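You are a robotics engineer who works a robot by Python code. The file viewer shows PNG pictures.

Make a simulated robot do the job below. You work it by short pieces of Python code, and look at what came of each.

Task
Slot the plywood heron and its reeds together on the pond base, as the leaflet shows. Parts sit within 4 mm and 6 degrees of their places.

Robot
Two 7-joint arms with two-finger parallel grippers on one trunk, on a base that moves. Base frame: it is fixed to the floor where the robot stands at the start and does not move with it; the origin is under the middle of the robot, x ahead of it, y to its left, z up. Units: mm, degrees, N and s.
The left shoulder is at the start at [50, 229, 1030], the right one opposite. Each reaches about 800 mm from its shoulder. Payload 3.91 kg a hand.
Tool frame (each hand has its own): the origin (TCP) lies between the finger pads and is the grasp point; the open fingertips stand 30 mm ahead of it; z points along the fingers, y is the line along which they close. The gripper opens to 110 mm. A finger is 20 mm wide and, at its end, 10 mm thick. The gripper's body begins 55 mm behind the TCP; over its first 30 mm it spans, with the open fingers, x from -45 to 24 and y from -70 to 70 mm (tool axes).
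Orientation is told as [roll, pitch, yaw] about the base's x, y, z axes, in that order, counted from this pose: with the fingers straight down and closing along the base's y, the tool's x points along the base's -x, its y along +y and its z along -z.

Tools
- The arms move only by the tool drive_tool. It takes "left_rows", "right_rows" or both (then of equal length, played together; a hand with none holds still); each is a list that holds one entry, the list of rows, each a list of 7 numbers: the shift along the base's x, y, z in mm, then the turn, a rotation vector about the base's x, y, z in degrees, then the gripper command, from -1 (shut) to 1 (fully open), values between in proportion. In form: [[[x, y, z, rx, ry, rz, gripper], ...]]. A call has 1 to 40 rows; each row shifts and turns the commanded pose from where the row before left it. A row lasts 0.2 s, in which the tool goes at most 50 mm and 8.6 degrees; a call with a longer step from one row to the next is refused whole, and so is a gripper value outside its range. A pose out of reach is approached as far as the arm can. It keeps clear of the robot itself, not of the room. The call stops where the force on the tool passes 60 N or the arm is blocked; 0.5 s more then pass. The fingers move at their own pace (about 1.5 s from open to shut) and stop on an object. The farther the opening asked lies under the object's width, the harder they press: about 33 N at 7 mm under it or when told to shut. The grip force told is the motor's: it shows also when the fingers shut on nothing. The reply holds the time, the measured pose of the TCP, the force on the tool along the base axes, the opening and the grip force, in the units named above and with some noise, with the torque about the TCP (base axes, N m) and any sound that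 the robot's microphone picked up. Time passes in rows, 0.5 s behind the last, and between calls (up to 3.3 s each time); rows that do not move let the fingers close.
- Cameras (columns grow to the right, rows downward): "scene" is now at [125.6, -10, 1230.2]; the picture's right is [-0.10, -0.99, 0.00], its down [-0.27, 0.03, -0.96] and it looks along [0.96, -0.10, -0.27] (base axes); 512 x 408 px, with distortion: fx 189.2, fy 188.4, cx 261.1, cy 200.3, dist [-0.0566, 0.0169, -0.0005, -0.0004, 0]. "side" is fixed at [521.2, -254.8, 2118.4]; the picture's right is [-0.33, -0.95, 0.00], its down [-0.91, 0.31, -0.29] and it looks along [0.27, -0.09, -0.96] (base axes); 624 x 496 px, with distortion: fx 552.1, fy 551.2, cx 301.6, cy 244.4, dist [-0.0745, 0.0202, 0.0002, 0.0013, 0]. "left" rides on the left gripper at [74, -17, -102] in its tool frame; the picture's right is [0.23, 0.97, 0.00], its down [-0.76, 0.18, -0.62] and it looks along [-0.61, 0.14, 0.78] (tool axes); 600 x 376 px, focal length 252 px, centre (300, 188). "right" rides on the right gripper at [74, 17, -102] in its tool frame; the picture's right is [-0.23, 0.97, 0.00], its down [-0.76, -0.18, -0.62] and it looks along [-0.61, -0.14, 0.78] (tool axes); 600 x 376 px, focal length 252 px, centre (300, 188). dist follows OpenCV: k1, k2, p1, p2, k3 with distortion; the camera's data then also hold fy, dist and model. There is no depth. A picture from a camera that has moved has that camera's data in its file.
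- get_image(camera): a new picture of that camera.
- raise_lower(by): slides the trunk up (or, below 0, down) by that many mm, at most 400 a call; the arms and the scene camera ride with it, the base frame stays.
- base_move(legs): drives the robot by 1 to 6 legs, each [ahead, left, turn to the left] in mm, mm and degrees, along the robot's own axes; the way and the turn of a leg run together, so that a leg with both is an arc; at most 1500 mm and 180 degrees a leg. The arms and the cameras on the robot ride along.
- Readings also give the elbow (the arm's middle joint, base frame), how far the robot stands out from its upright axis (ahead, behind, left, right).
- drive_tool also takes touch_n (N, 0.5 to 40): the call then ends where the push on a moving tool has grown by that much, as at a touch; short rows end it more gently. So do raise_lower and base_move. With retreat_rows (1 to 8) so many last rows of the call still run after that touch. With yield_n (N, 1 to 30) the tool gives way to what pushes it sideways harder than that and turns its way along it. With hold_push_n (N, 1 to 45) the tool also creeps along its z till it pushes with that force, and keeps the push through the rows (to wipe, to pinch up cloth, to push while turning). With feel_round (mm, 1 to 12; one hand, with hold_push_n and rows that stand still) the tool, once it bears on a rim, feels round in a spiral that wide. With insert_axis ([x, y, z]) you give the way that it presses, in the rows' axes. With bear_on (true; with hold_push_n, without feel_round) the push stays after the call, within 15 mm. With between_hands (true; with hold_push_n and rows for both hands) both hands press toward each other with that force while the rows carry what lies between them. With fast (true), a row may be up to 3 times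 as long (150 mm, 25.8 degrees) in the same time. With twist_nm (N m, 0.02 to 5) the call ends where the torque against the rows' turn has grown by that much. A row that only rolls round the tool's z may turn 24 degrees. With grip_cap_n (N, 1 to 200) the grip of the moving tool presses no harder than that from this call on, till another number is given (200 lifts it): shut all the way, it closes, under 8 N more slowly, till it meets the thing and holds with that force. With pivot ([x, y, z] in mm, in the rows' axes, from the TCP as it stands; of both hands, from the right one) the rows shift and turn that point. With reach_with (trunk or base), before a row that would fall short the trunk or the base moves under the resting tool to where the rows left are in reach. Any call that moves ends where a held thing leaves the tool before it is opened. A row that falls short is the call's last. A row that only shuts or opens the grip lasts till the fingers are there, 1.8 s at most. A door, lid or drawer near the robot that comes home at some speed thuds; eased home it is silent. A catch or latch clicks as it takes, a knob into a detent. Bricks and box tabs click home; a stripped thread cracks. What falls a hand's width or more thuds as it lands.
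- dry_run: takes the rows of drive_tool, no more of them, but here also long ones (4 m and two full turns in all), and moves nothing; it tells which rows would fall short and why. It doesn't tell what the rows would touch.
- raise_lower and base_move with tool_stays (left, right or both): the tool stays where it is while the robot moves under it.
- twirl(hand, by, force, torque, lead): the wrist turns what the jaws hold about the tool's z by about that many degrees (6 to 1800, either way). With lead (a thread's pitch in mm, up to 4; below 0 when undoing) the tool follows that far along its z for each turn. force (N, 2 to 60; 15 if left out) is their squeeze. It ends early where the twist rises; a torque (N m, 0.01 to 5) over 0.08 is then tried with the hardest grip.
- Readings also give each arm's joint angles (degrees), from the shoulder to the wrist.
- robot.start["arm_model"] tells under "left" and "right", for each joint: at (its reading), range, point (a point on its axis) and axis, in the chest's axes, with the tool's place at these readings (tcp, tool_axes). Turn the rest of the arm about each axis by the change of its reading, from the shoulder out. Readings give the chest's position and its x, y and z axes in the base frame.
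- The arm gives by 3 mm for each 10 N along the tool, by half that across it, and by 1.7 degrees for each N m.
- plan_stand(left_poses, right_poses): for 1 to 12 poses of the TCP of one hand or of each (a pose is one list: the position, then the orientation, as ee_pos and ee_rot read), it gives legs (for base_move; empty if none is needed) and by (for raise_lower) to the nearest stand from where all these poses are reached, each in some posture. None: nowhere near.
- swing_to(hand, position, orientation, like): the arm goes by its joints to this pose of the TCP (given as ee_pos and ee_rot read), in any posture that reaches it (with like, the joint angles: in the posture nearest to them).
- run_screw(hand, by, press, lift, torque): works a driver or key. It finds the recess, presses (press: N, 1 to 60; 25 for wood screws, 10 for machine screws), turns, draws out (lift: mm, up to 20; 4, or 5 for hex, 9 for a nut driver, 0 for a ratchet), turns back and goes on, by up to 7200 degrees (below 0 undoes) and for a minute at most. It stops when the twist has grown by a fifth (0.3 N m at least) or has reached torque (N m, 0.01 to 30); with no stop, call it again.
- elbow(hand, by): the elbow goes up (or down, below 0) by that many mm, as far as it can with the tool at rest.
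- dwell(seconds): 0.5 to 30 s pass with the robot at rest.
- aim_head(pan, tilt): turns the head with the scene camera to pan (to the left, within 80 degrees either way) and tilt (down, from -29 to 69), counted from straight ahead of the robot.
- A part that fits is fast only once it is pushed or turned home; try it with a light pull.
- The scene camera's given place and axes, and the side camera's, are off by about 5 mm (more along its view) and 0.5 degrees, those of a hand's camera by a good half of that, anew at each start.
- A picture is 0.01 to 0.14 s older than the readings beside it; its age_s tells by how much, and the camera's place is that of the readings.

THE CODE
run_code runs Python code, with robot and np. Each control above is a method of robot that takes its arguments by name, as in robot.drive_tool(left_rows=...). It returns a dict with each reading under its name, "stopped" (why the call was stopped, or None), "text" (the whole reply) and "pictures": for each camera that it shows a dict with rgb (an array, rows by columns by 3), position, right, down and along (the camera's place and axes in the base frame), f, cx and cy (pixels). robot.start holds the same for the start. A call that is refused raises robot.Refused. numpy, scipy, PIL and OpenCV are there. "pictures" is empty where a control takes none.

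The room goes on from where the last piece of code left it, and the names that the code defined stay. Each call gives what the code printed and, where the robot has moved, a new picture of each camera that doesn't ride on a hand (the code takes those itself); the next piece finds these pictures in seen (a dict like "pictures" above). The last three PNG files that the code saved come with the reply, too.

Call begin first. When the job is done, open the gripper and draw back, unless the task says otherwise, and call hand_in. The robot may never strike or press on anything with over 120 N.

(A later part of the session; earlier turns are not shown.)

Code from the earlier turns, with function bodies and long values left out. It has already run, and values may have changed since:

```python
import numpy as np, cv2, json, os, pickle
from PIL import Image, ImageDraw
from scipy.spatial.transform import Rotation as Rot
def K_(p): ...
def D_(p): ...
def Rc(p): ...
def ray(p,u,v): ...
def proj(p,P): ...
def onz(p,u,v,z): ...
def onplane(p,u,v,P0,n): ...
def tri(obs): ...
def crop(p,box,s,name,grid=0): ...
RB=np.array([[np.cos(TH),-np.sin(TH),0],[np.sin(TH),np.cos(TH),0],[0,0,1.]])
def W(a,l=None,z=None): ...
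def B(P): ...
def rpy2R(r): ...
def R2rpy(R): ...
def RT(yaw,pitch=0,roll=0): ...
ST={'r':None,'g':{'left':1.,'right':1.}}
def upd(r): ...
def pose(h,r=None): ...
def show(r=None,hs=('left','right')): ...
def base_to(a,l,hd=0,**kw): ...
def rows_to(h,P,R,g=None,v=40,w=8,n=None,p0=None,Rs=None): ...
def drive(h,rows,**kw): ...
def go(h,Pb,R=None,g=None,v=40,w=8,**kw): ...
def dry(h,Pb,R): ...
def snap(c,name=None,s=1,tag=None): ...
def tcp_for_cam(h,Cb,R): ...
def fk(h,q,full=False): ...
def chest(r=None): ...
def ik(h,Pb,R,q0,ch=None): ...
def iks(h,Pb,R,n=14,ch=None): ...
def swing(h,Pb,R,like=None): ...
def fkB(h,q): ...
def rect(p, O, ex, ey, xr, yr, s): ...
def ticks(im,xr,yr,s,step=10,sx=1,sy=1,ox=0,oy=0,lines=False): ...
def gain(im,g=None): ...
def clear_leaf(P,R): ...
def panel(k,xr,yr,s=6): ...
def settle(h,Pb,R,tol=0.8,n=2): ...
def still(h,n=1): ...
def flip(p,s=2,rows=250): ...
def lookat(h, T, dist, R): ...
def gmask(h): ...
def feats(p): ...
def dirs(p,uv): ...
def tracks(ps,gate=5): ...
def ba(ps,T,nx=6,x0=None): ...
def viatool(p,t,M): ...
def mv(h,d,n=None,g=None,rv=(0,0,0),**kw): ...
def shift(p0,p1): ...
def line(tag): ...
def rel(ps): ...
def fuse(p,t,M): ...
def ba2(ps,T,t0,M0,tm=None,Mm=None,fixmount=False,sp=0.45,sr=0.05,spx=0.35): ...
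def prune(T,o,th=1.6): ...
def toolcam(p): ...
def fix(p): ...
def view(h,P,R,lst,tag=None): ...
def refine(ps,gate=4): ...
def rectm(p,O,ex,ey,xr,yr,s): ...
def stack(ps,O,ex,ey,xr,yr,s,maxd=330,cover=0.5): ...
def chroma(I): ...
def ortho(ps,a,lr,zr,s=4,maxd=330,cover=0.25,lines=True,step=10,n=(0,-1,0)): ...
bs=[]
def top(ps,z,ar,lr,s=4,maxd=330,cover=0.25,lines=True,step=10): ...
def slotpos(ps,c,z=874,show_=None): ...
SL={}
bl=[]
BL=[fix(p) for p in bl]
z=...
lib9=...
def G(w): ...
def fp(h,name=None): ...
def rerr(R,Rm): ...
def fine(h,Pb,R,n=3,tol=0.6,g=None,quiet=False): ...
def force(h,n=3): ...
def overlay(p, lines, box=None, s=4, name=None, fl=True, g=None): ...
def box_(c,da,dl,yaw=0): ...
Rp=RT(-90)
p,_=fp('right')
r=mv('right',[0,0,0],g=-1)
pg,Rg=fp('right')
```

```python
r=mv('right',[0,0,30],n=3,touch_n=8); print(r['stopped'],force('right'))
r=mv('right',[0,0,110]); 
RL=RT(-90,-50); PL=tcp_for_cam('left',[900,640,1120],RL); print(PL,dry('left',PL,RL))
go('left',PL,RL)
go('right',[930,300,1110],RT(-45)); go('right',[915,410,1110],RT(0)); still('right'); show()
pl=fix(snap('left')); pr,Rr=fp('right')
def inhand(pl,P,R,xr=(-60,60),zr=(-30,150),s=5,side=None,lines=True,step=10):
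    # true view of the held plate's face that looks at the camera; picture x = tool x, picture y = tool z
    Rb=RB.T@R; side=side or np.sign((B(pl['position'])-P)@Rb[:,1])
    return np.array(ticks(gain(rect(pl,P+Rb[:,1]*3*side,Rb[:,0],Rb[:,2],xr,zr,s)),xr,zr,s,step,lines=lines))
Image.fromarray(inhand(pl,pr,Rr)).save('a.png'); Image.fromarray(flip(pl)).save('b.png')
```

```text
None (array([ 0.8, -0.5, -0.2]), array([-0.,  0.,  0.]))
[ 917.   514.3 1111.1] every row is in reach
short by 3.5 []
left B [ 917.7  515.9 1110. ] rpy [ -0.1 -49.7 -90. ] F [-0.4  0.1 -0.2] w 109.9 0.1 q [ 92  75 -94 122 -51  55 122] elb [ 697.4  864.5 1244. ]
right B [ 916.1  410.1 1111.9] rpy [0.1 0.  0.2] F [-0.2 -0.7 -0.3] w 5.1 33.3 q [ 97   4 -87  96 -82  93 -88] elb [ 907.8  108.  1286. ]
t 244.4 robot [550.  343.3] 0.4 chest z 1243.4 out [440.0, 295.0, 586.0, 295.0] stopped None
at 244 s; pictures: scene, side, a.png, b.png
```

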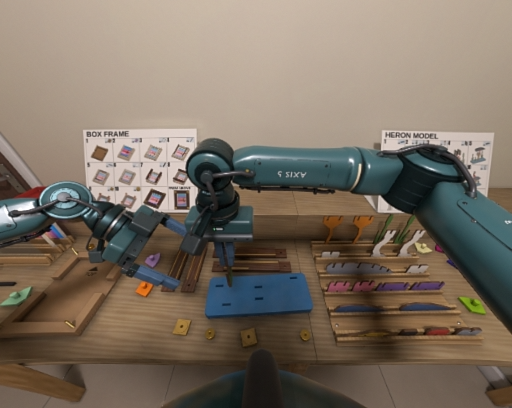

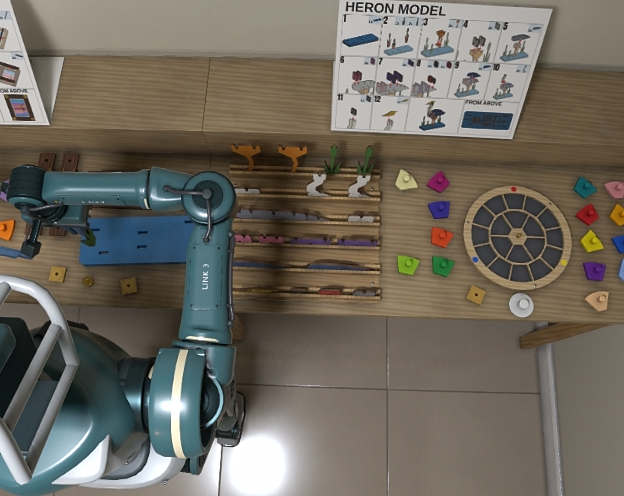

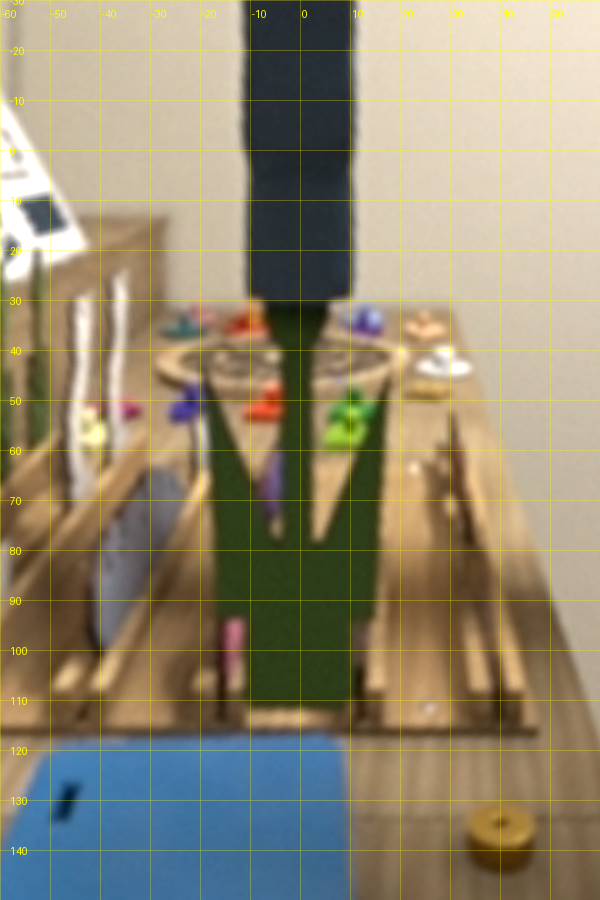

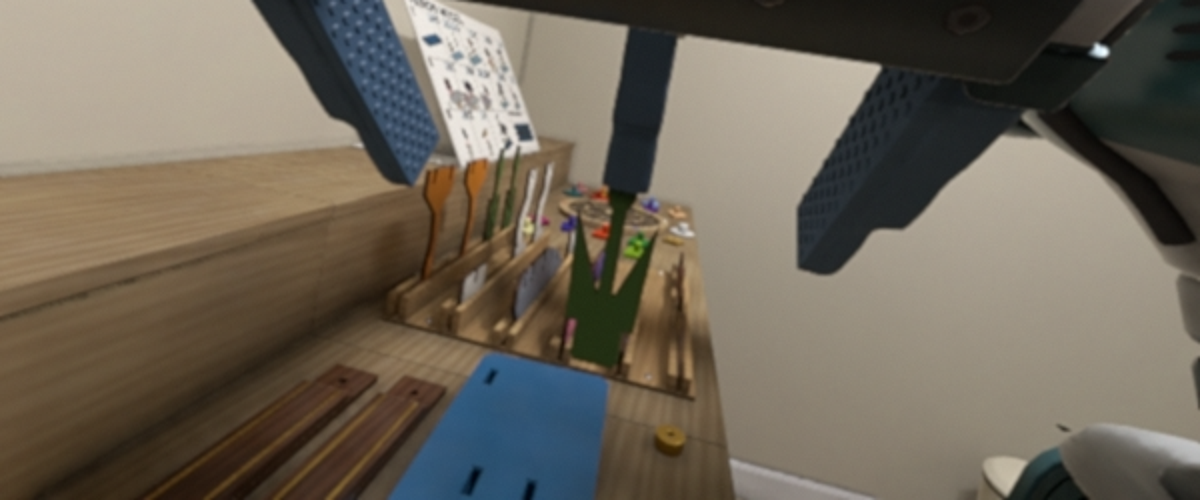

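```python
MY=3.3
def watch(T,yaw=-60,pitch=-30,dist=300,go_=True):
    R=RT(yaw,pitch); P=lookat('left',T,dist,R); t=dry('left',P,R)
    q,e,m,el=ik('left',P,R,np.array(ST['r']['left_joint angles']))
    print('watch',P,t[:60],np.round(q),round(m))
    if go_ and 'every row' in t and m>4: go('left',P,R); still('left')
    return P,R
go('left',[900,600,1080],RT(-85,-35))
watch([930,436,890],-62,-33,310)
Rm=RT(-90+MY)
def tcp_for(Pt,R,off): return np.array(Pt,float)-RB.T@R@np.array(off,float)
tgt=tcp_for([*SL['reedS'],874],Rm,[-0.5,0,111.8]); print(tgt)
go('right',tgt+[0,0,80],Rm); go('right',tgt+[0,0,15],Rm); fine('right',tgt+[0,0,5],Rm); show()
def tpts(P,R,pts): return [P+RB.T@R@np.array(x,float) for x in pts]
def check(tl,wl,c=None,s=6,half=(50,40)):
    pl=fix(snap('left')); P,R=fp('right'); pr=ST['lastright']; out=[]
    L=[(tpts(P,R,x),'red') for x in tl]+[(x,'yellow') for x in wl]
    for p in(pl,pr):
        u=proj(p,W(c if c is not None else np.mean(wl[0],axis=0)))[0]; out.append(overlay(p,L,(int(u[0]-half[0]),int(u[1]-half[1]),int(u[0]+half[0]),int(u[1]+half[1])),s))
    Image.fromarray(np.hstack(out)).save('a.png'); return pl,pr
def tbox(x0,x1,z): return [(x0,-3,z),(x1,-3,z),(x1,3,z),(x0,3,z),(x0,-3,z)]
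pl,pr=check([tbox(-11.5,10.5,111.8)],[box_([*SL['reedS'],874],3.3,11.3,MY)])
Image.fromarray(flip(pl)).save('b.png')
```

```text
watch [ 855.5  546.4 1025.4] every row is in reach [  -4.   61.   -1.  144. -105.   78.  167.] 0
[930.4 436.6 985.8]
short by 3.2 []
fine 3 err [-0.6  0.5  0.4] [-0.3 -0.2  0.2]
left B [ 898.   598.9 1080.7] rpy [ -0.3 -35.1 -84.7] F [0.3 0.3 0.1] w 109.9 0.1 q [ 93  86 -94 124 -63  66 127] elb [ 638.6  878.3 1239.4]
right B [929.7 436.1 991.2] rpy [  0.2  -0.3 -86.5] F [-0.7 -0.4 -0.1] w 5.1 33.0 q [  90   -2 -101   88  -90   80   -4] elb [ 905.3  142.6 1238.5]
t 251.1 robot [550.  343.3] 0.4 chest z 1239.7 out [438.0, 295.0, 599.0, 295.0] stopped None
at 251 s; pictures: scene, side, a.png, b.png
```

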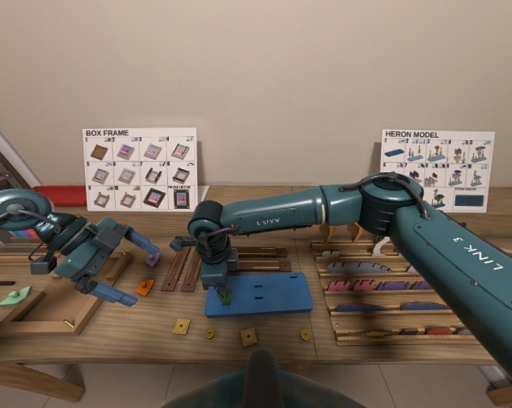

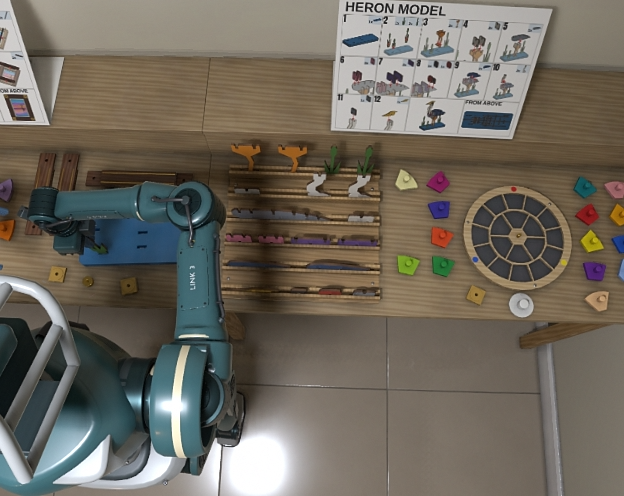

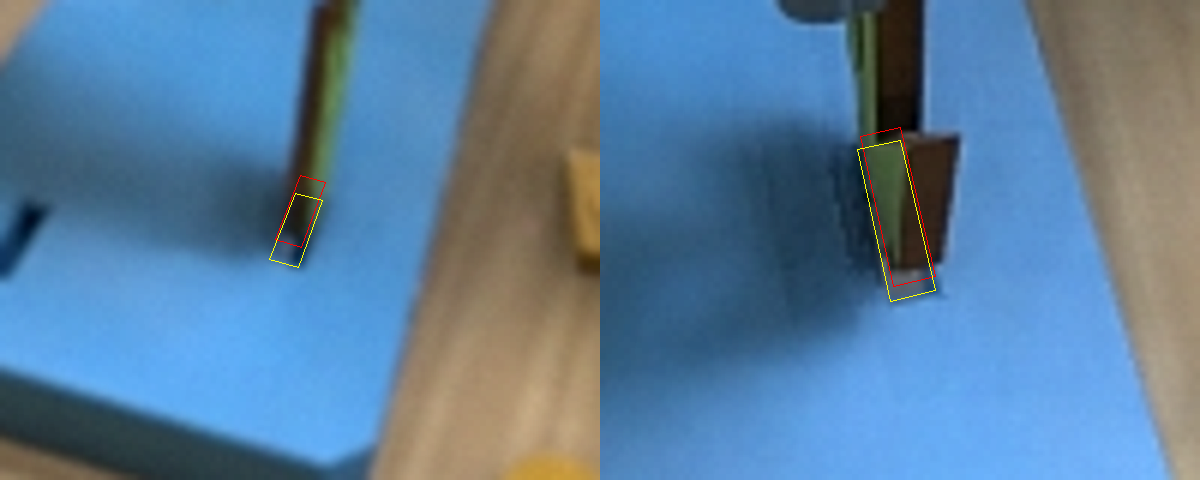

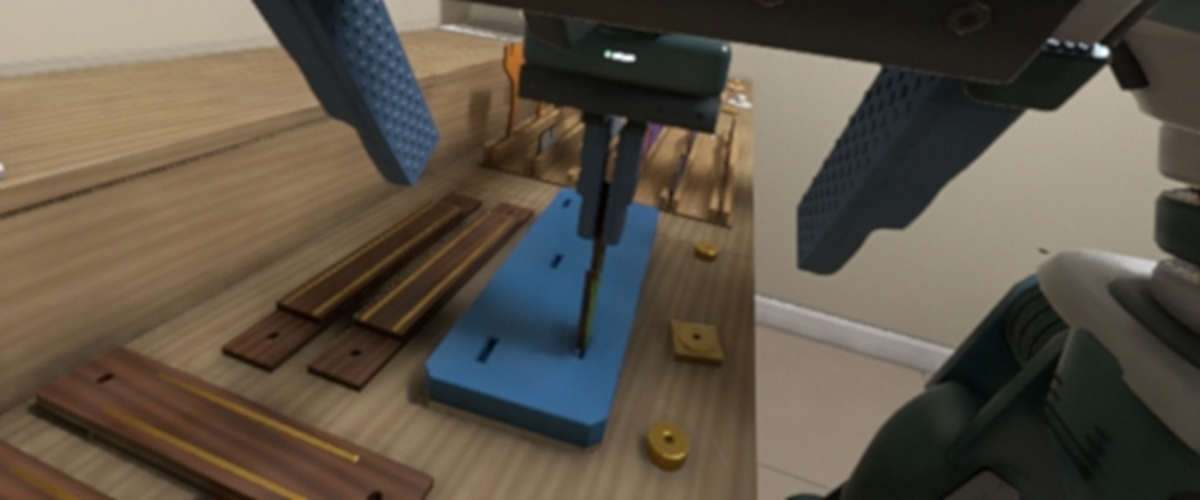

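```python
def down(dz,tn=4,step=1.5,h='right',**kw):
    n=int(np.ceil(abs(dz)/step)); r=mv(h,[0,0,-dz],n=n,touch_n=tn,**kw); F,Tq=force(h,3); p,R=fp(h)
    print('  at',p,'F',F,'T',np.round(Tq,2).tolist(),'w',ST['r'][h+'_grip_width'],[l for l in r['text'].split('\n') if 'sound' in l or 'hear' in l or 'click' in l]); return r,p,F
print(force('right',5))
r,p,F=down(9); print(r['text'][:300])
```

```text
(array([ 0.2,  0.3, -0.4]), array([ 0., -0.,  0.]))
  at [930.1 436.8 982.1] F [0.  2.2 0.8] T [0.24, -0.01, -0.02] w 5.1 []
time: 253.7
left_ee_pos: [1052.6, 239.4, 1080.6]
left_ee_rot: [-0.2, -35.1, -105.5]
left_ft_force: [0.9, -0.5, -0.7]
left_torque: [0.04, 0.02, 0.0]
left_grip_width: 109.9
left_grasp_force: 0.1
left_joint angles: [93.0, 85.5, -93.9, 123.9, -63.0, 66.1, 127.3]
left_elbow: [912.3, 589.9, 1238.9]
right_
at 254 s; pictures: scene, side
```

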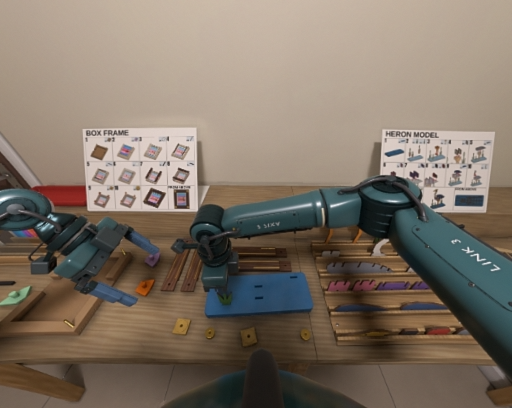

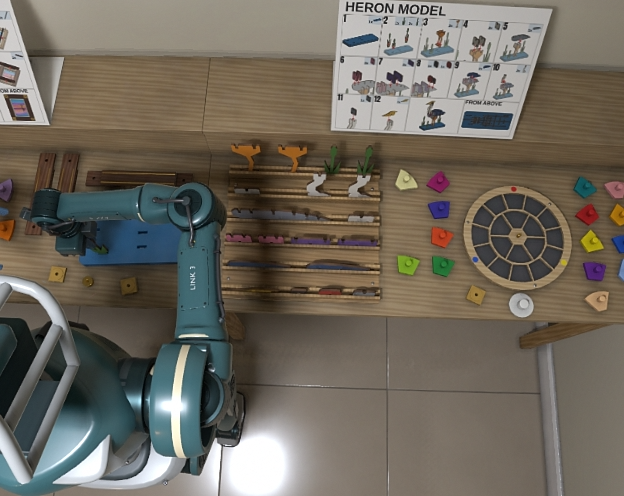

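```python
mv('right',[0,0.5,0])
for i in range(4):
    r,p,F=down(3.5,tn=6); print(r['stopped'],[l for l in r['text'].split('\n') if ':' not in l])
    if F[2]>4: break
print([k for k in r.keys()])
```

```text
at [930.  437.9 978.1] F [-0.1  0.7 -0.7] T [0.04, -0.03, -0.03] w 5.1 []
None []
  at [928.7 437.2 974.4] F [0.4 0.1 0.2] T [0.0, 0.0, -0.01] w 5.1 []
None []
  at [930.  437.2 970.9] F [-0.5 -0.5 -0.7] T [-0.0, 0.03, -0.02] w 5.1 []
None []
  at [929.8 437.5 969.1] F [0.7 0.1 4.9] T [-0.05, 0.02, 0.01] w 5.1 []
None []
['stopped', 'text', 'time', 'left_ee_pos', 'left_ee_rot', 'left_ft_force', 'left_torque', 'left_grip_width', 'left_grasp_force', 'left_joint angles', 'left_elbow', 'right_ee_pos', 'right_ee_rot', 'right_ft_force', 'right_torque', 'right_grip_width', 'right_grasp_force', 'right_joint angles', 'right_elbow', "right joints allow a turn about the tool's z of", 'trunk travel left (down, up)', 'robot x, y, heading', 'stands out', 'chest position', 'chest axes', 'head pan, tilt', 'pictures']
at 261 s; pictures: scene, side
```

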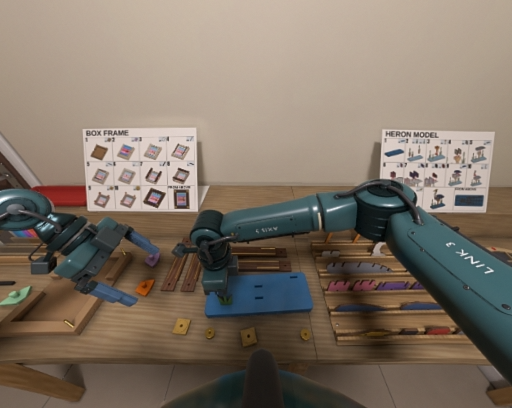

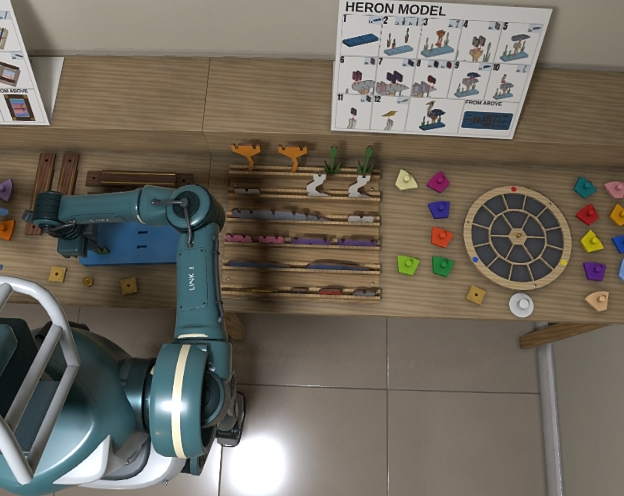

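```python
def extra(r):
    known=('time','left_','right_','trunk','robot x','stands','chest','head pan','right joints','left joints')
    return [l for l in r['text'].split('\n') if not l.startswith(known)]
for i in range(5):
    r,p,F=down(1.3,tn=15,step=0.7); print(extra(r))
    if F[2]>16: break
```

```text
at [929.9 437.1 969.3] F [-0.   0.9  8.7] T [-0.09, -0.0, 0.01] w 5.1 []
[]
  at [930.  437.2 969.3] F [-0.1  0.7 10.6] T [-0.07, -0.01, 0.03] w 5.1 []
[]
  at [929.4 437.7 969.1] F [-0.1 -2.2 12.6] T [-0.16, 0.06, -0.03] w 5.1 []
[]
  at [929.4 437.5 969.1] F [ 0.2 -0.9 15.3] T [-0.14, 0.02, 0.01] w 5.1 []
[]
  at [929.5 437.6 969.1] F [-1.5 -1.6 19.1] T [-0.19, 0.1, 0.01] w 5.1 []
[]
at 268 s; pictures: scene, side
```

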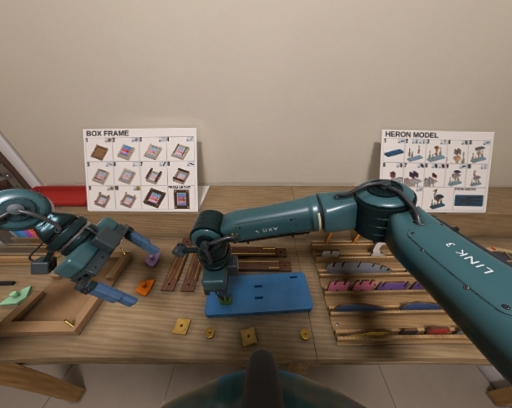

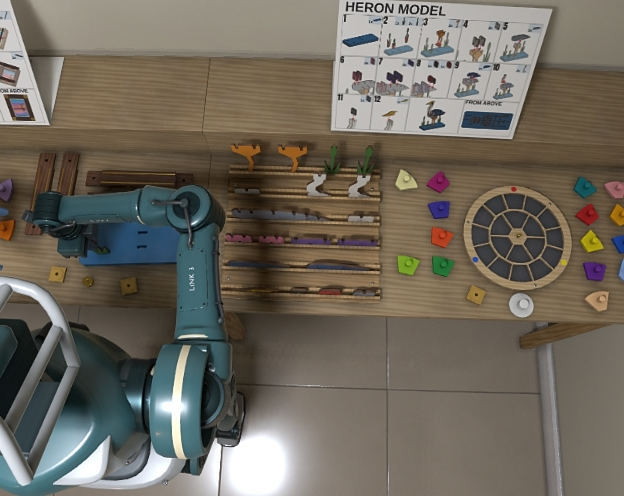

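```python
for i in range(4):
    mv('right',[0,0,2.0],n=2); F,Tq=force('right'); print(fp('right')[0],F)
    if F[2]<3: break
for i in range(3):
    mv('right',[0,0,0.8]); F,Tq=force('right',4); print(fp('right')[0],F)
    if F[2]<-2: break
pl,pr=check([tbox(-16.5,15.5,93.6)],[box_([*SL['reedS'],874],3.3,11.3,MY)])
```

```text
[929.5 437.6 969.1] [ 0.8 -1.  16.1]
[930.3 437.3 969.1] [ 0.7  1.2 12.3]
[930.3 437.2 969.1] [-0.7  1.5  7.8]
[928.9 436.9 969.3] [-0.4  0.7  3.5]
[929.8 437.  969.2] [-0.4  2.   1.4]
[929.8 436.9 969.2] [0.2 1.1 0.2]
[928.7 437.  969.3] [ 0.9  2.3 -1. ]
at 277 s; pictures: scene, side, a.png
```

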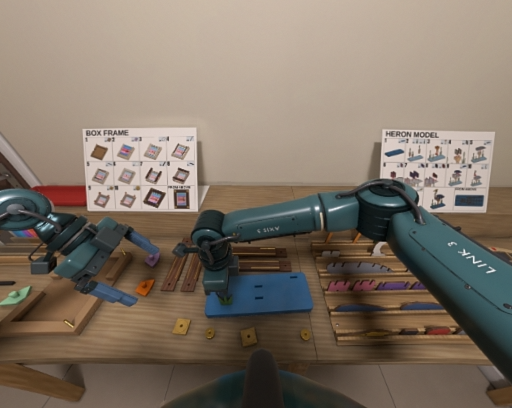

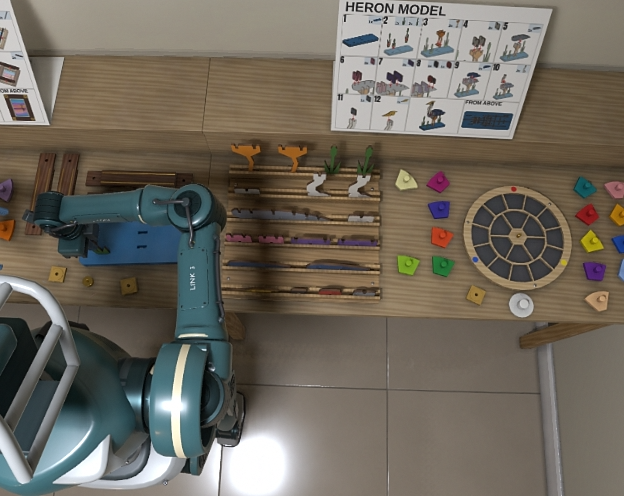

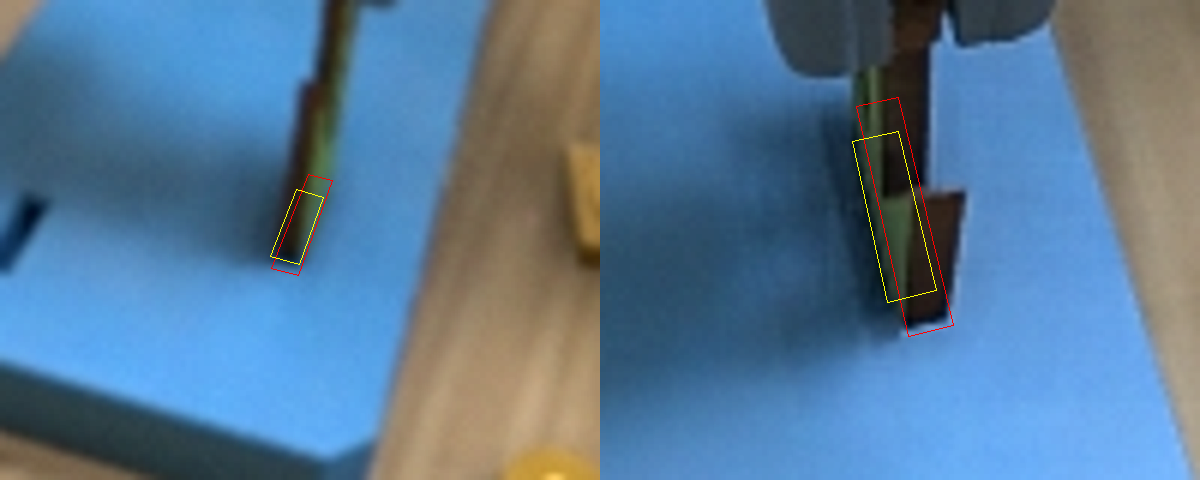

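```python
for i in range(3):
    mv('right',[0,0,0.8]); F,Tq=force('right',4); print(fp('right')[0],F)
    if F[2]<-2.5: break
r,p,F=down(6,tn=10,step=1); print(extra(r))
```

```text
[929.4 436.6 970.8] [ 0.3  1.2 -0.8]
[929.4 436.8 971.6] [1.3 1.1 0. ]
[929.2 437.4 972.8] [ 1.1  0.3 -0.6]
  at [928.8 437.4 969.4] F [0.9 2.1 6.1] T [0.05, -0.09, 0.0] w 5.1 []
[]
at 283 s; pictures: scene, side
```

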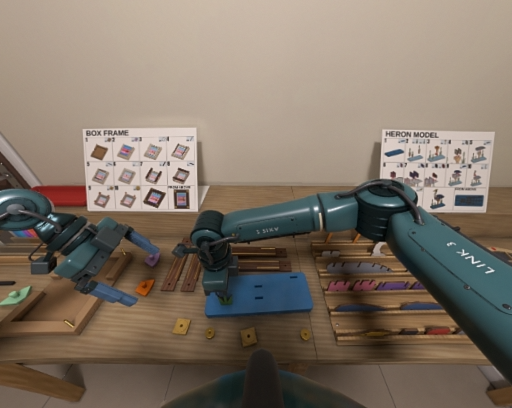

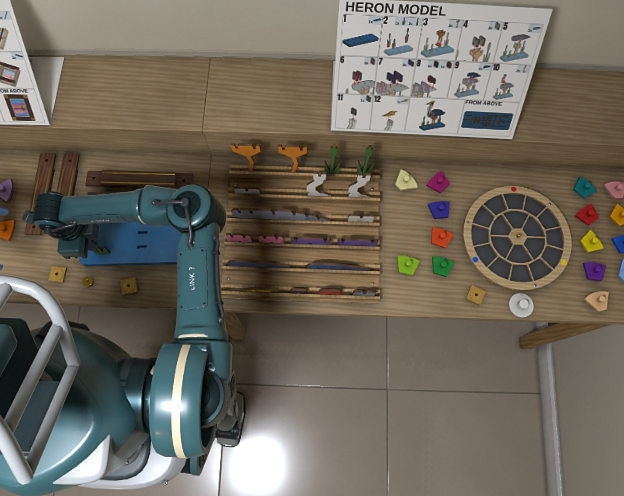

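```python
mv('right',[0,-0.5,1.8],n=2); print(force('right'))
mv('right',[0,0,0],g=G(24)); still('right'); r=mv('right',[0,0,60],n=4,touch_n=5); print(extra(r))
go('right',[900,400,1060],RT(-40,-10))
v=[]
R=RT(10,-25)
go('right',[860,400,1040],R,g=1)
for P in([865,420,985],[865,390,975]): view('right',P,R,v)
show()
V=[fix(p) for p in v]
ex=np.array([np.sin(np.radians(MY)),-np.cos(np.radians(MY)),0]); ea=np.array([np.cos(np.radians(MY)),np.sin(np.radians(MY)),0])
O=np.array([*SL['reedS'],874])-3*ea
Image.fromarray(np.hstack([np.array(ticks(gain(rect(p,O,ex,[0,0,-1],(-35,35),(-110,15),7)),(-35,35),(-110,15),7,10,lines=True)) for p in V])).save('a.png')
Image.fromarray(flip(v[0])).save('b.png')
```

```text
(array([1.4, 0.6, 4.9]), array([ 0.1, -0. , -0. ]))
[]
left B [ 897.9  598.8 1082.3] rpy [ -0.2 -35.1 -84.7] F [-0.2  0.2  0.2] w 109.9 0.1 q [ 93  86 -94 124 -63  66 127] elb [ 641.3  879.9 1242.3]
right B [864.4 386.9 973.7] rpy [  0.2 -25.3   9.8] F [-0.2 -0.7  0.2] w 109.8 0.1 q [  97    1 -114  121 -121   77  -61] elb [ 909.7  126.4 1267.6]
t 293.9 robot [550.  343.3] 0.4 chest z 1240.1 out [423.0, 295.0, 599.0, 295.0] stopped None
at 294 s; pictures: scene, side, a.png, b.png
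```

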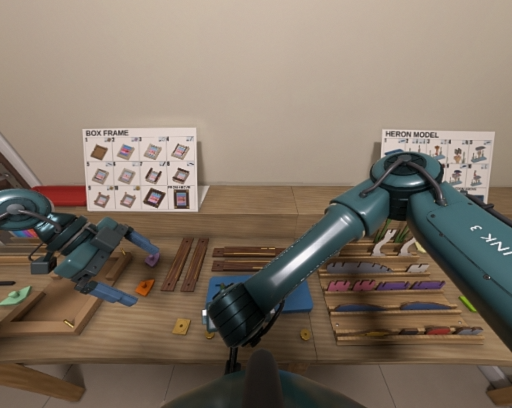

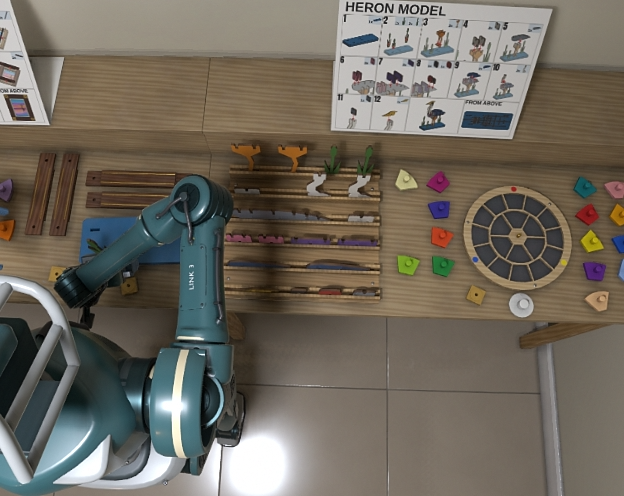

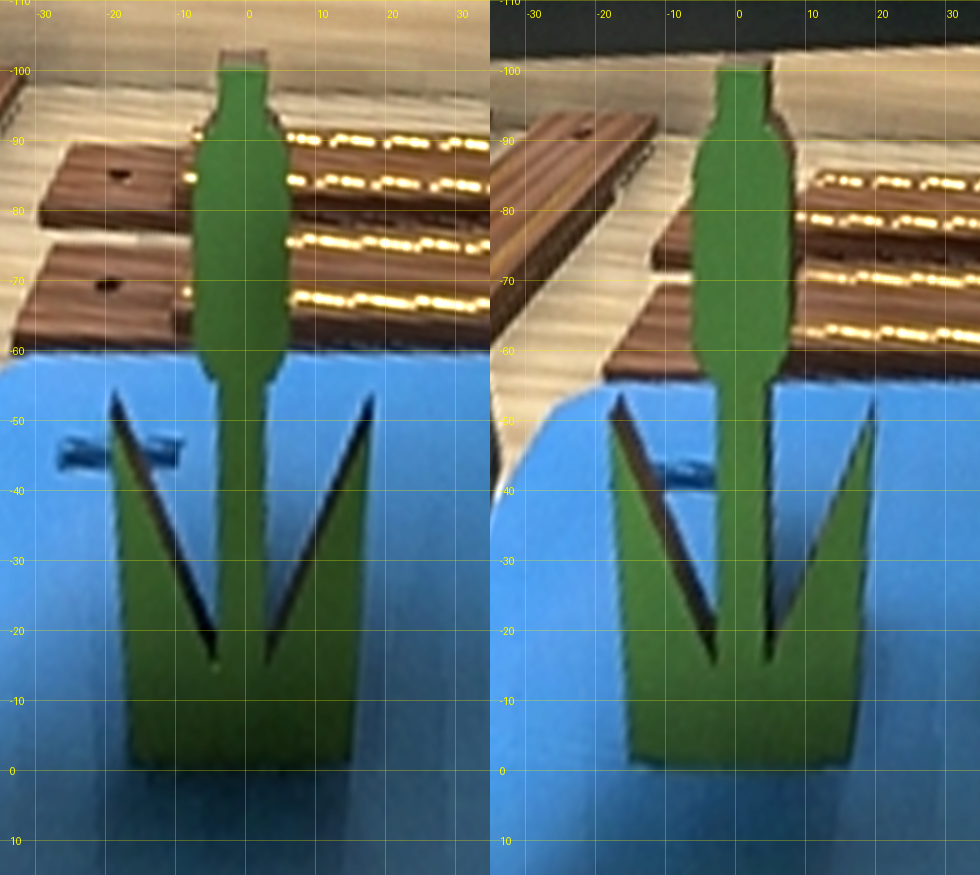

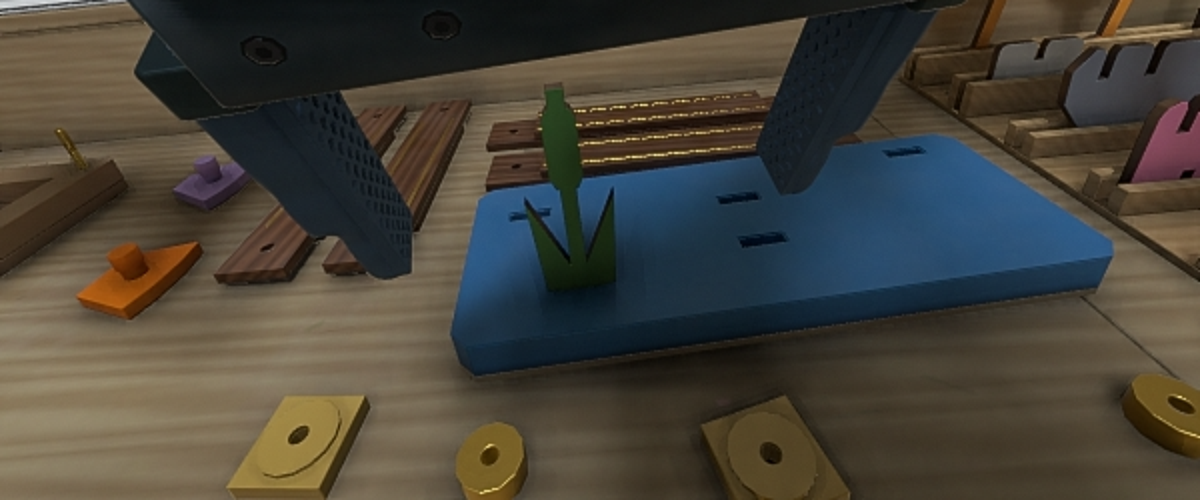

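```python
lib10=r'''
def extra(r):
    known=('time','left_','right_','trunk','robot x','stands','chest','head pan','right joints','left joints')
    return [l for l in r['text'].split('\n') if not l.startswith(known)]
def safe_go(h,P,R,**kw):
    t=dry(h,P,R); q,e,m,el=ik(h,P,R,np.array(ST['r'][h+'_joint angles']))
    if 'every row' not in t or m<2 or e>3: raise RuntimeError(f'not going {P} {t[:200]} {np.round(q)} {e} {m}')
    r=go(h,P,R,**kw)
    if r['stopped']: raise RuntimeError('stopped')
    return r
def hover(P,ztop,R=None,half=10,zs=None,w=28):
    R=RT(-90) if R is None else R
    ax=(RB.T@R)[:,2]; up=ztop+30+10-P[2]; Ph=np.array(P)-ax*up/abs(ax[2])
    if zs: safe_go('right',[Ph[0],Ph[1],max(zs,Ph[2])],R,g=G(w))
    safe_go('right',Ph,R,g=G(w)); still('right'); fine('right',Ph,R,n=2)
    return overlay(ST['lastright'],[(box_([P[0],P[1],ztop],3,half),'red')],(200,50,400,210),4,'b.png')
def grab(P,R=None,lift=30):
    R=RT(-90) if R is None else R
    p,_=fp('right'); r=mv('right',np.array(P)-p,n=6,touch_n=4)
    if extra(r): print(extra(r))
    fine('right',P,R,n=1); F,_=force('right')
    if np.linalg.norm(F)>3: raise RuntimeError(f'force before grip {F}')
    mv('right',[0,0,0],g=G(12)); mv('right',[0,0,0],g=-1); F,_=force('right',4); pg,Rg=fp('right'); w=ST['r']['right_grip_width']
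    print('gripped at',pg,'F',F,'w',w)
    if not 4<w<6.5: raise RuntimeError('width')
    if abs(F[0])>2: mv('right',[np.clip(F[0]*0.2,-1.5,1.5),0,0]); print(' eased',force('right')[0])
    r=mv('right',[0,0,lift],n=max(2,int(lift/8)),touch_n=8); F,_=force('right'); print('lifted',fp('right')[0],F,extra(r))
    if extra(r) or np.linalg.norm(F)>4: raise RuntimeError('lift')
    return pg,Rg
def insert(zseat,zin,step=2.5,push=10,stopF=3.5):
    # zin: TCP height where the parts begin to overlap
    p,_=fp('right')
    for i in range(30):
        near=p[2]-zseat<3.2
        r,p,F=down(step,tn=stopF+1,step=step/2)
        if extra(r): print('   ',extra(r))
        lat=np.array([F[0],F[1],0.])
        if F[2]>stopF:
            if p[2]-zseat<2.6: break
            print('blocked',round(p[2]-zseat,1),'mm above the seat'); return False
        if p[2]<zseat-3.5: print('no seat found'); return False
        if np.linalg.norm(lat)>1.6: mv('right',np.clip(lat*0.25,-1,1))
    for i in range(4):
        if F[2]>push-1.5: break
        r,p,F=down(min(2,(push-F[2])*0.4),tn=15,step=1)
    print('seated at',p,'expected',zseat); return True
def release(w=20,up=60,R=None):
    for i in range(5):
        F,_=force('right')
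        if F[2]<3.5 and np.linalg.norm(F[:2])<1.8: break
        mv('right',[*np.clip(F[:2]*0.2,-.8,.8),max(0,(F[2]-2)*0.4)])
    print('release at',fp('right')[0],F)
    mv('right',[0,0,0],g=G(w)); still('right'); r=mv('right',[0,0,up] if R is None else -up*(RB.T@R)[:,2],n=5,touch_n=3); print(extra(r),fp('right')[0])
    if extra(r): raise RuntimeError('touch on the way up')
'''
open('lib10.py','w').write(lib10); exec(lib10)
safe_go('right',[850,380,1090],RT(0,-10)); safe_go('right',[930,200,1130],RT(-90))
safe_go('left',[900,620,1160],RT(-90,-35))
base_to(550,170); show()
hover([1153.8,-101.3,1017],1023,half=3.5,zs=1120)
```

```text
short by 3.6 []
short by 3.6 []
left B [ 901.8  442.6 1157.2] rpy [  0.2 -35.1 -90.1] F [ 0.1  0.1 -0.8] w 109.9 0.0 q [ 99  84 -85 117 -54  81 125] elb [ 649.1  699.9 1250.5]
right B [ 927.8   25.6 1130.6] rpy [ -0.2   0.  -90. ] F [-0.   0.4 -0.1] w 109.8 0.1 q [110  42 -98 118 -74  89 -16] elb [ 831.8 -257.  1324.6]
t 301.4 robot [546.7 162.2] 0.4 chest z 1240.8 out [449.0, 295.0, 597.0, 485.0] stopped None
short by 5.4 []
fine 2 err [-1.  -0.3  0.1] [-0.1  0.1 -0.1]
at 306 s; pictures: scene, side, b.png
```

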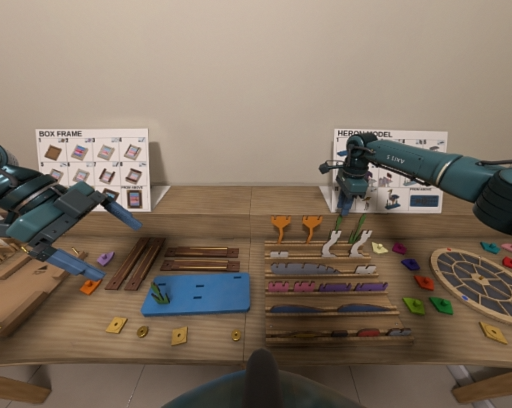

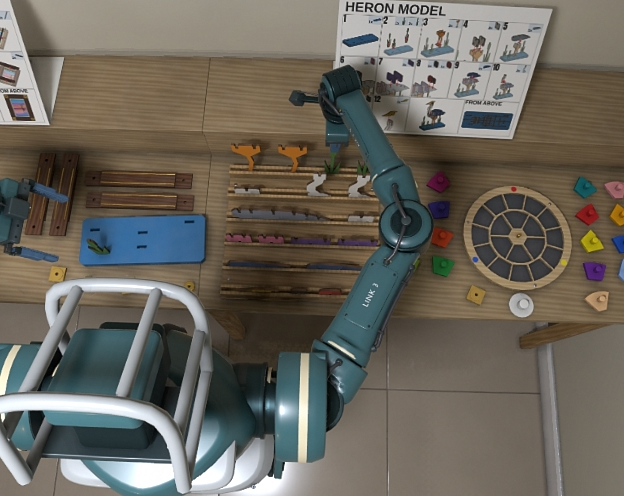

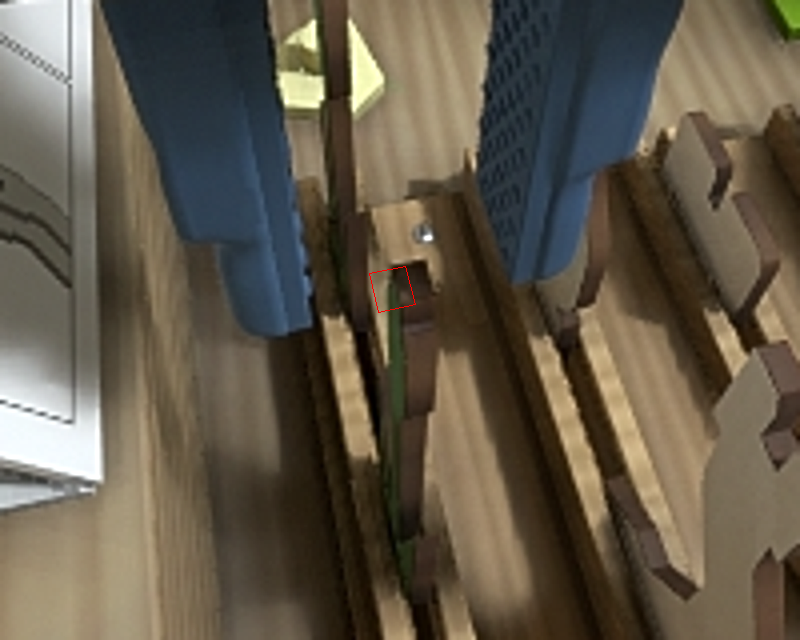

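```python
pg,Rg=grab([1152.2,-101.0,1017])
mv('right',[0,0,20]); safe_go('right',[1140,-101,1190],RT(-90)); safe_go('right',[930,20,1190],RT(-90))
base_to(550,340)
PL=np.array([917,514,1150.]); RL=RT(-90,-50)
def inspect(z,xr=(-60,60),zr=(-10,170),s=5,via=True,a=915,name='a.png',l=410):
    safe_go('left',PL,RL); 
    if via: safe_go('right',[930,300,z],RT(-45))
    safe_go('right',[a,l,z],RT(0)); still('right',2)
    pl=fix(snap('left')); pr,Rr=fp('right'); im=inhand(pl,pr,Rr,xr,zr,s); Image.fromarray(im).save(name); ST['insp']=(pl,pr,Rr); return im
inspect(1180); show()
```

```text
fine 1 err [0.6 0.  0.5] [-0.1  0.   0. ]
gripped at [1152.4 -101.  1018. ] F [-1.   0.1 -0.3] w 5.6
lifted [1153.2 -101.5 1048.5] [-0.2 -0.5 -0.2] []
short by 4.4 []
left B [ 915.8  516.4 1151.2] rpy [ -0.1 -50.1 -89.9] F [-0.3 -0.1  0.1] w 109.9 0.0 q [ 92  76 -86 122 -49  60 128] elb [ 697.6  865.3 1242. ]
right B [ 913.1  406.5 1178.1] rpy [ 0.3 -0.1 -0.1] F [-0.   0.1 -0.2] w 5.6 33.0 q [107   4 -84  94 -73  96 -89] elb [ 899.5  108.2 1332.7]
t 325.2 robot [553.2 338.7] 0.0 chest z 1239.9 out [434.0, 295.0, 588.0, 295.0] stopped None
at 325 s; pictures: scene, side, a.png
```

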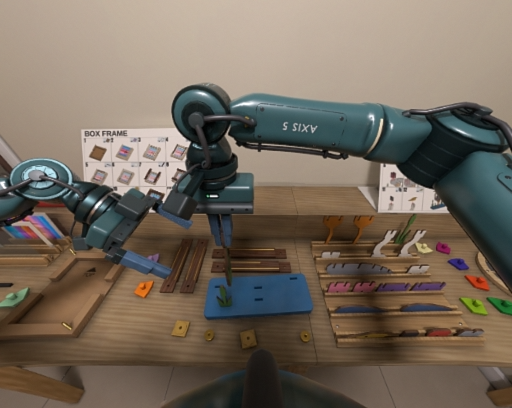

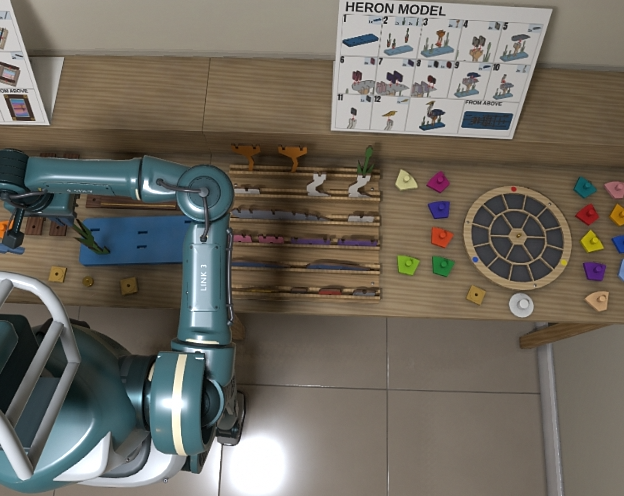

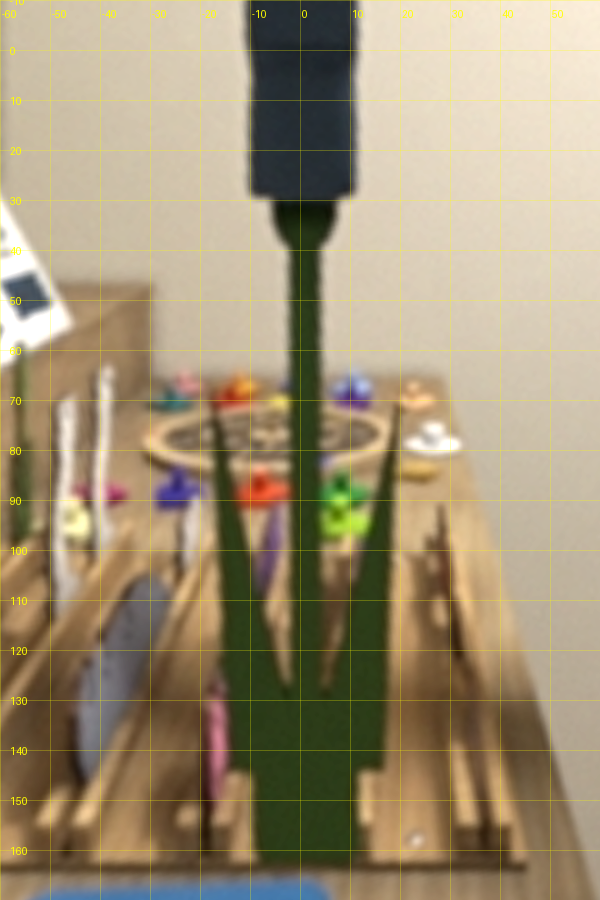

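```python
ZB=874.8
safe_go('left',[975,600,1080],RT(-90,-35))
tgt=tcp_for([*SL['reedR'],ZB],Rm,[1.0,0,162.3]); print(tgt)
safe_go('right',[990,280,1170],RT(-60)); safe_go('right',tgt+[0,0,60],Rm); go('right',tgt+[0,0,15],Rm); fine('right',tgt+[0,0,4],Rm); show()
pl,pr=check([tbox(-10,12,162.3)],[box_([*SL['reedR'],ZB],3.3,11.3,MY)],s=8,half=(35,30))
```

```text
[1013.7  236.1 1037.1]
short by 3.3 []
fine 2 err [ 0.   0.5 -0.7] [-0.1 -0.2 -0. ]
left B [ 977.3  598.3 1079.7] rpy [ -0.2 -35.1 -90. ] F [-0.1 -1.   0. ] w 109.9 0.0 q [ 88  72 -90 106 -60  70 118] elb [ 720.8  855.9 1243.4]
right B [1013.4  235.9 1040.1] rpy [  0.2  -0.1 -86.7] F [-0.5  0.   0.1] w 5.6 33.2 q [  97   31 -102   98  -85   81  -26] elb [ 878.2  -28.9 1273.9]
t 333.0 robot [553.2 338.7] 0.0 chest z 1243.7 out [518.0, 295.0, 578.0, 434.0] stopped None
at 333 s; pictures: scene, side, a.png
```

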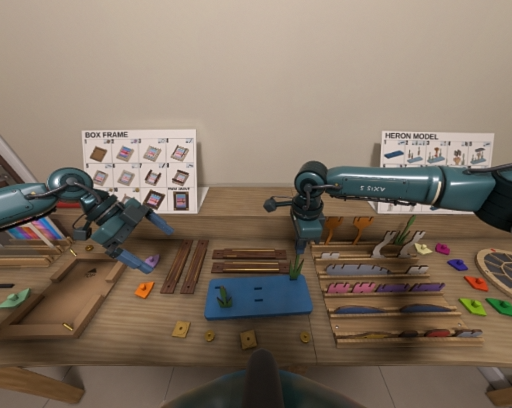

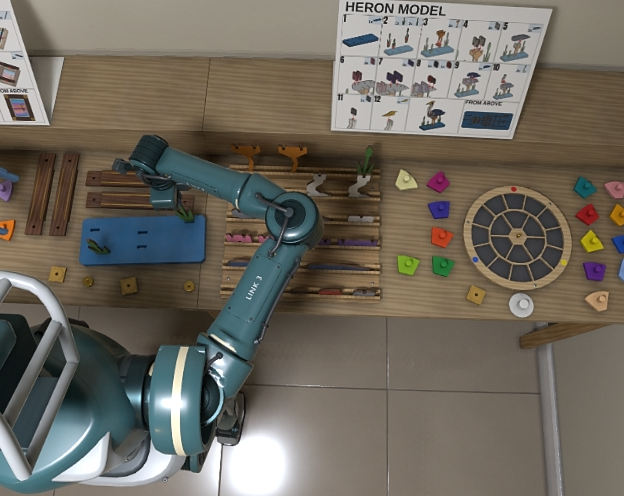

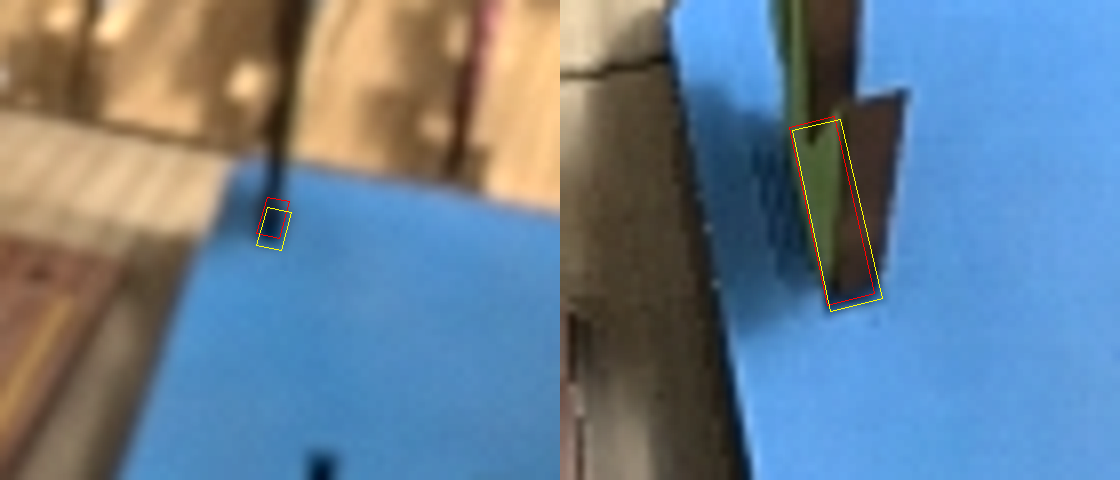

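```python
ok=insert(tgt[2]-18,tgt[2])
if ok: release()
```

```text
at [1014.1  236.8 1038.5] F [-0.6  0.1  0.1] T [0.0, -0.01, 0.0] w 5.6 []
  at [1014.   236.7 1036.2] F [0.2 0.4 1.1] T [-0.02, -0.03, 0.01] w 5.6 []
STOPPED: stopped in row 2 (right hand): the force on the tool changed by as much as was asked; the commanded pose now lies on the row's line, as far along as the tool got
  at [1013.9  236.3 1036.2] F [-0.7  0.4 -0.1] T [-0.01, -0.05, -0.02] w 5.6 []
    ["stopped in row 2 (right hand): the force on the tool changed by as much as was asked; the commanded pose now lies on the row's line, as far along as the tool got"]
STOPPED: stopped in row 2 (right hand): the force on the tool changed by as much as was asked; the commanded pose now lies on the row's line, as far along as the tool got
  at [1013.8  236.4 1036.2] F [-0.3 -0.7  0.8] T [0.06, -0.01, 0.0] w 5.6 []
    ["stopped in row 2 (right hand): the force on the tool changed by as much as was asked; the commanded pose now lies on the row's line, as far along as the tool got"]
STOPPED: stopped in row 2 (right hand): the force on the tool changed by as much as was asked; the commanded pose now lies on the row's line, as far along as the tool got
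  at [1014.   236.5 1036.2] F [-0.8 -1.  -0.4] T [-0.01, 0.04, 0.0] w 5.6 []
    ["stopped in row 2 (right hand): the force on the tool changed by as much as was asked; the commanded pose now lies on the row's line, as far along as the tool got"]
STOPPED: stopped in row 2 (right hand): the force on the tool changed by as much as was asked; the commanded pose now lies on the row's line, as far along as the tool got
  at [1013.9  236.5 1036.2] F [-0.   0.3 -0.3] T [-0.03, 0.01, 0.0] w 5.6 []
    ["stopped in row 2 (right hand): the force on the tool changed by as much as was asked; the commanded pose now lies on the row's line, as far along as the tool got"]
STOPPED: stopped in row 2 (right hand): the force on the tool changed by as much as was asked; the commanded pose now lies on the row's line, as far along as the tool got
  at [1013.8  236.6 1036.2] F [-1.2 -0.2  0.7] T [0.01, 0.0, -0.02] w 5.6 []
    ["stopped in row 2 (right hand): the force on the tool changed by as much as was asked; the commanded pose now lies on the row's line, as far along as the tool got"]
STOPPED: stopped in row 2 (right hand): the force on the tool changed by as much as was asked; the commanded pose now lies on the row's line, as far along as the tool got
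  at [1013.7  236.6 1036.2] F [-0.3 -0.4 -0.5] T [0.02, -0.03, 0.01] w 5.6 []
    ["stopped in row 2 (right hand): the force on the tool changed by as much as was asked; the commanded pose now lies on the row's line, as far along as the tool got"]
  at [1013.6  236.8 1036.2] F [-0.6 -0.2  3.7] T [-0.05, 0.02, 0.02] w 5.6 []
blocked 17.1 mm above the seat
at 349 s; pictures: scene, side
```

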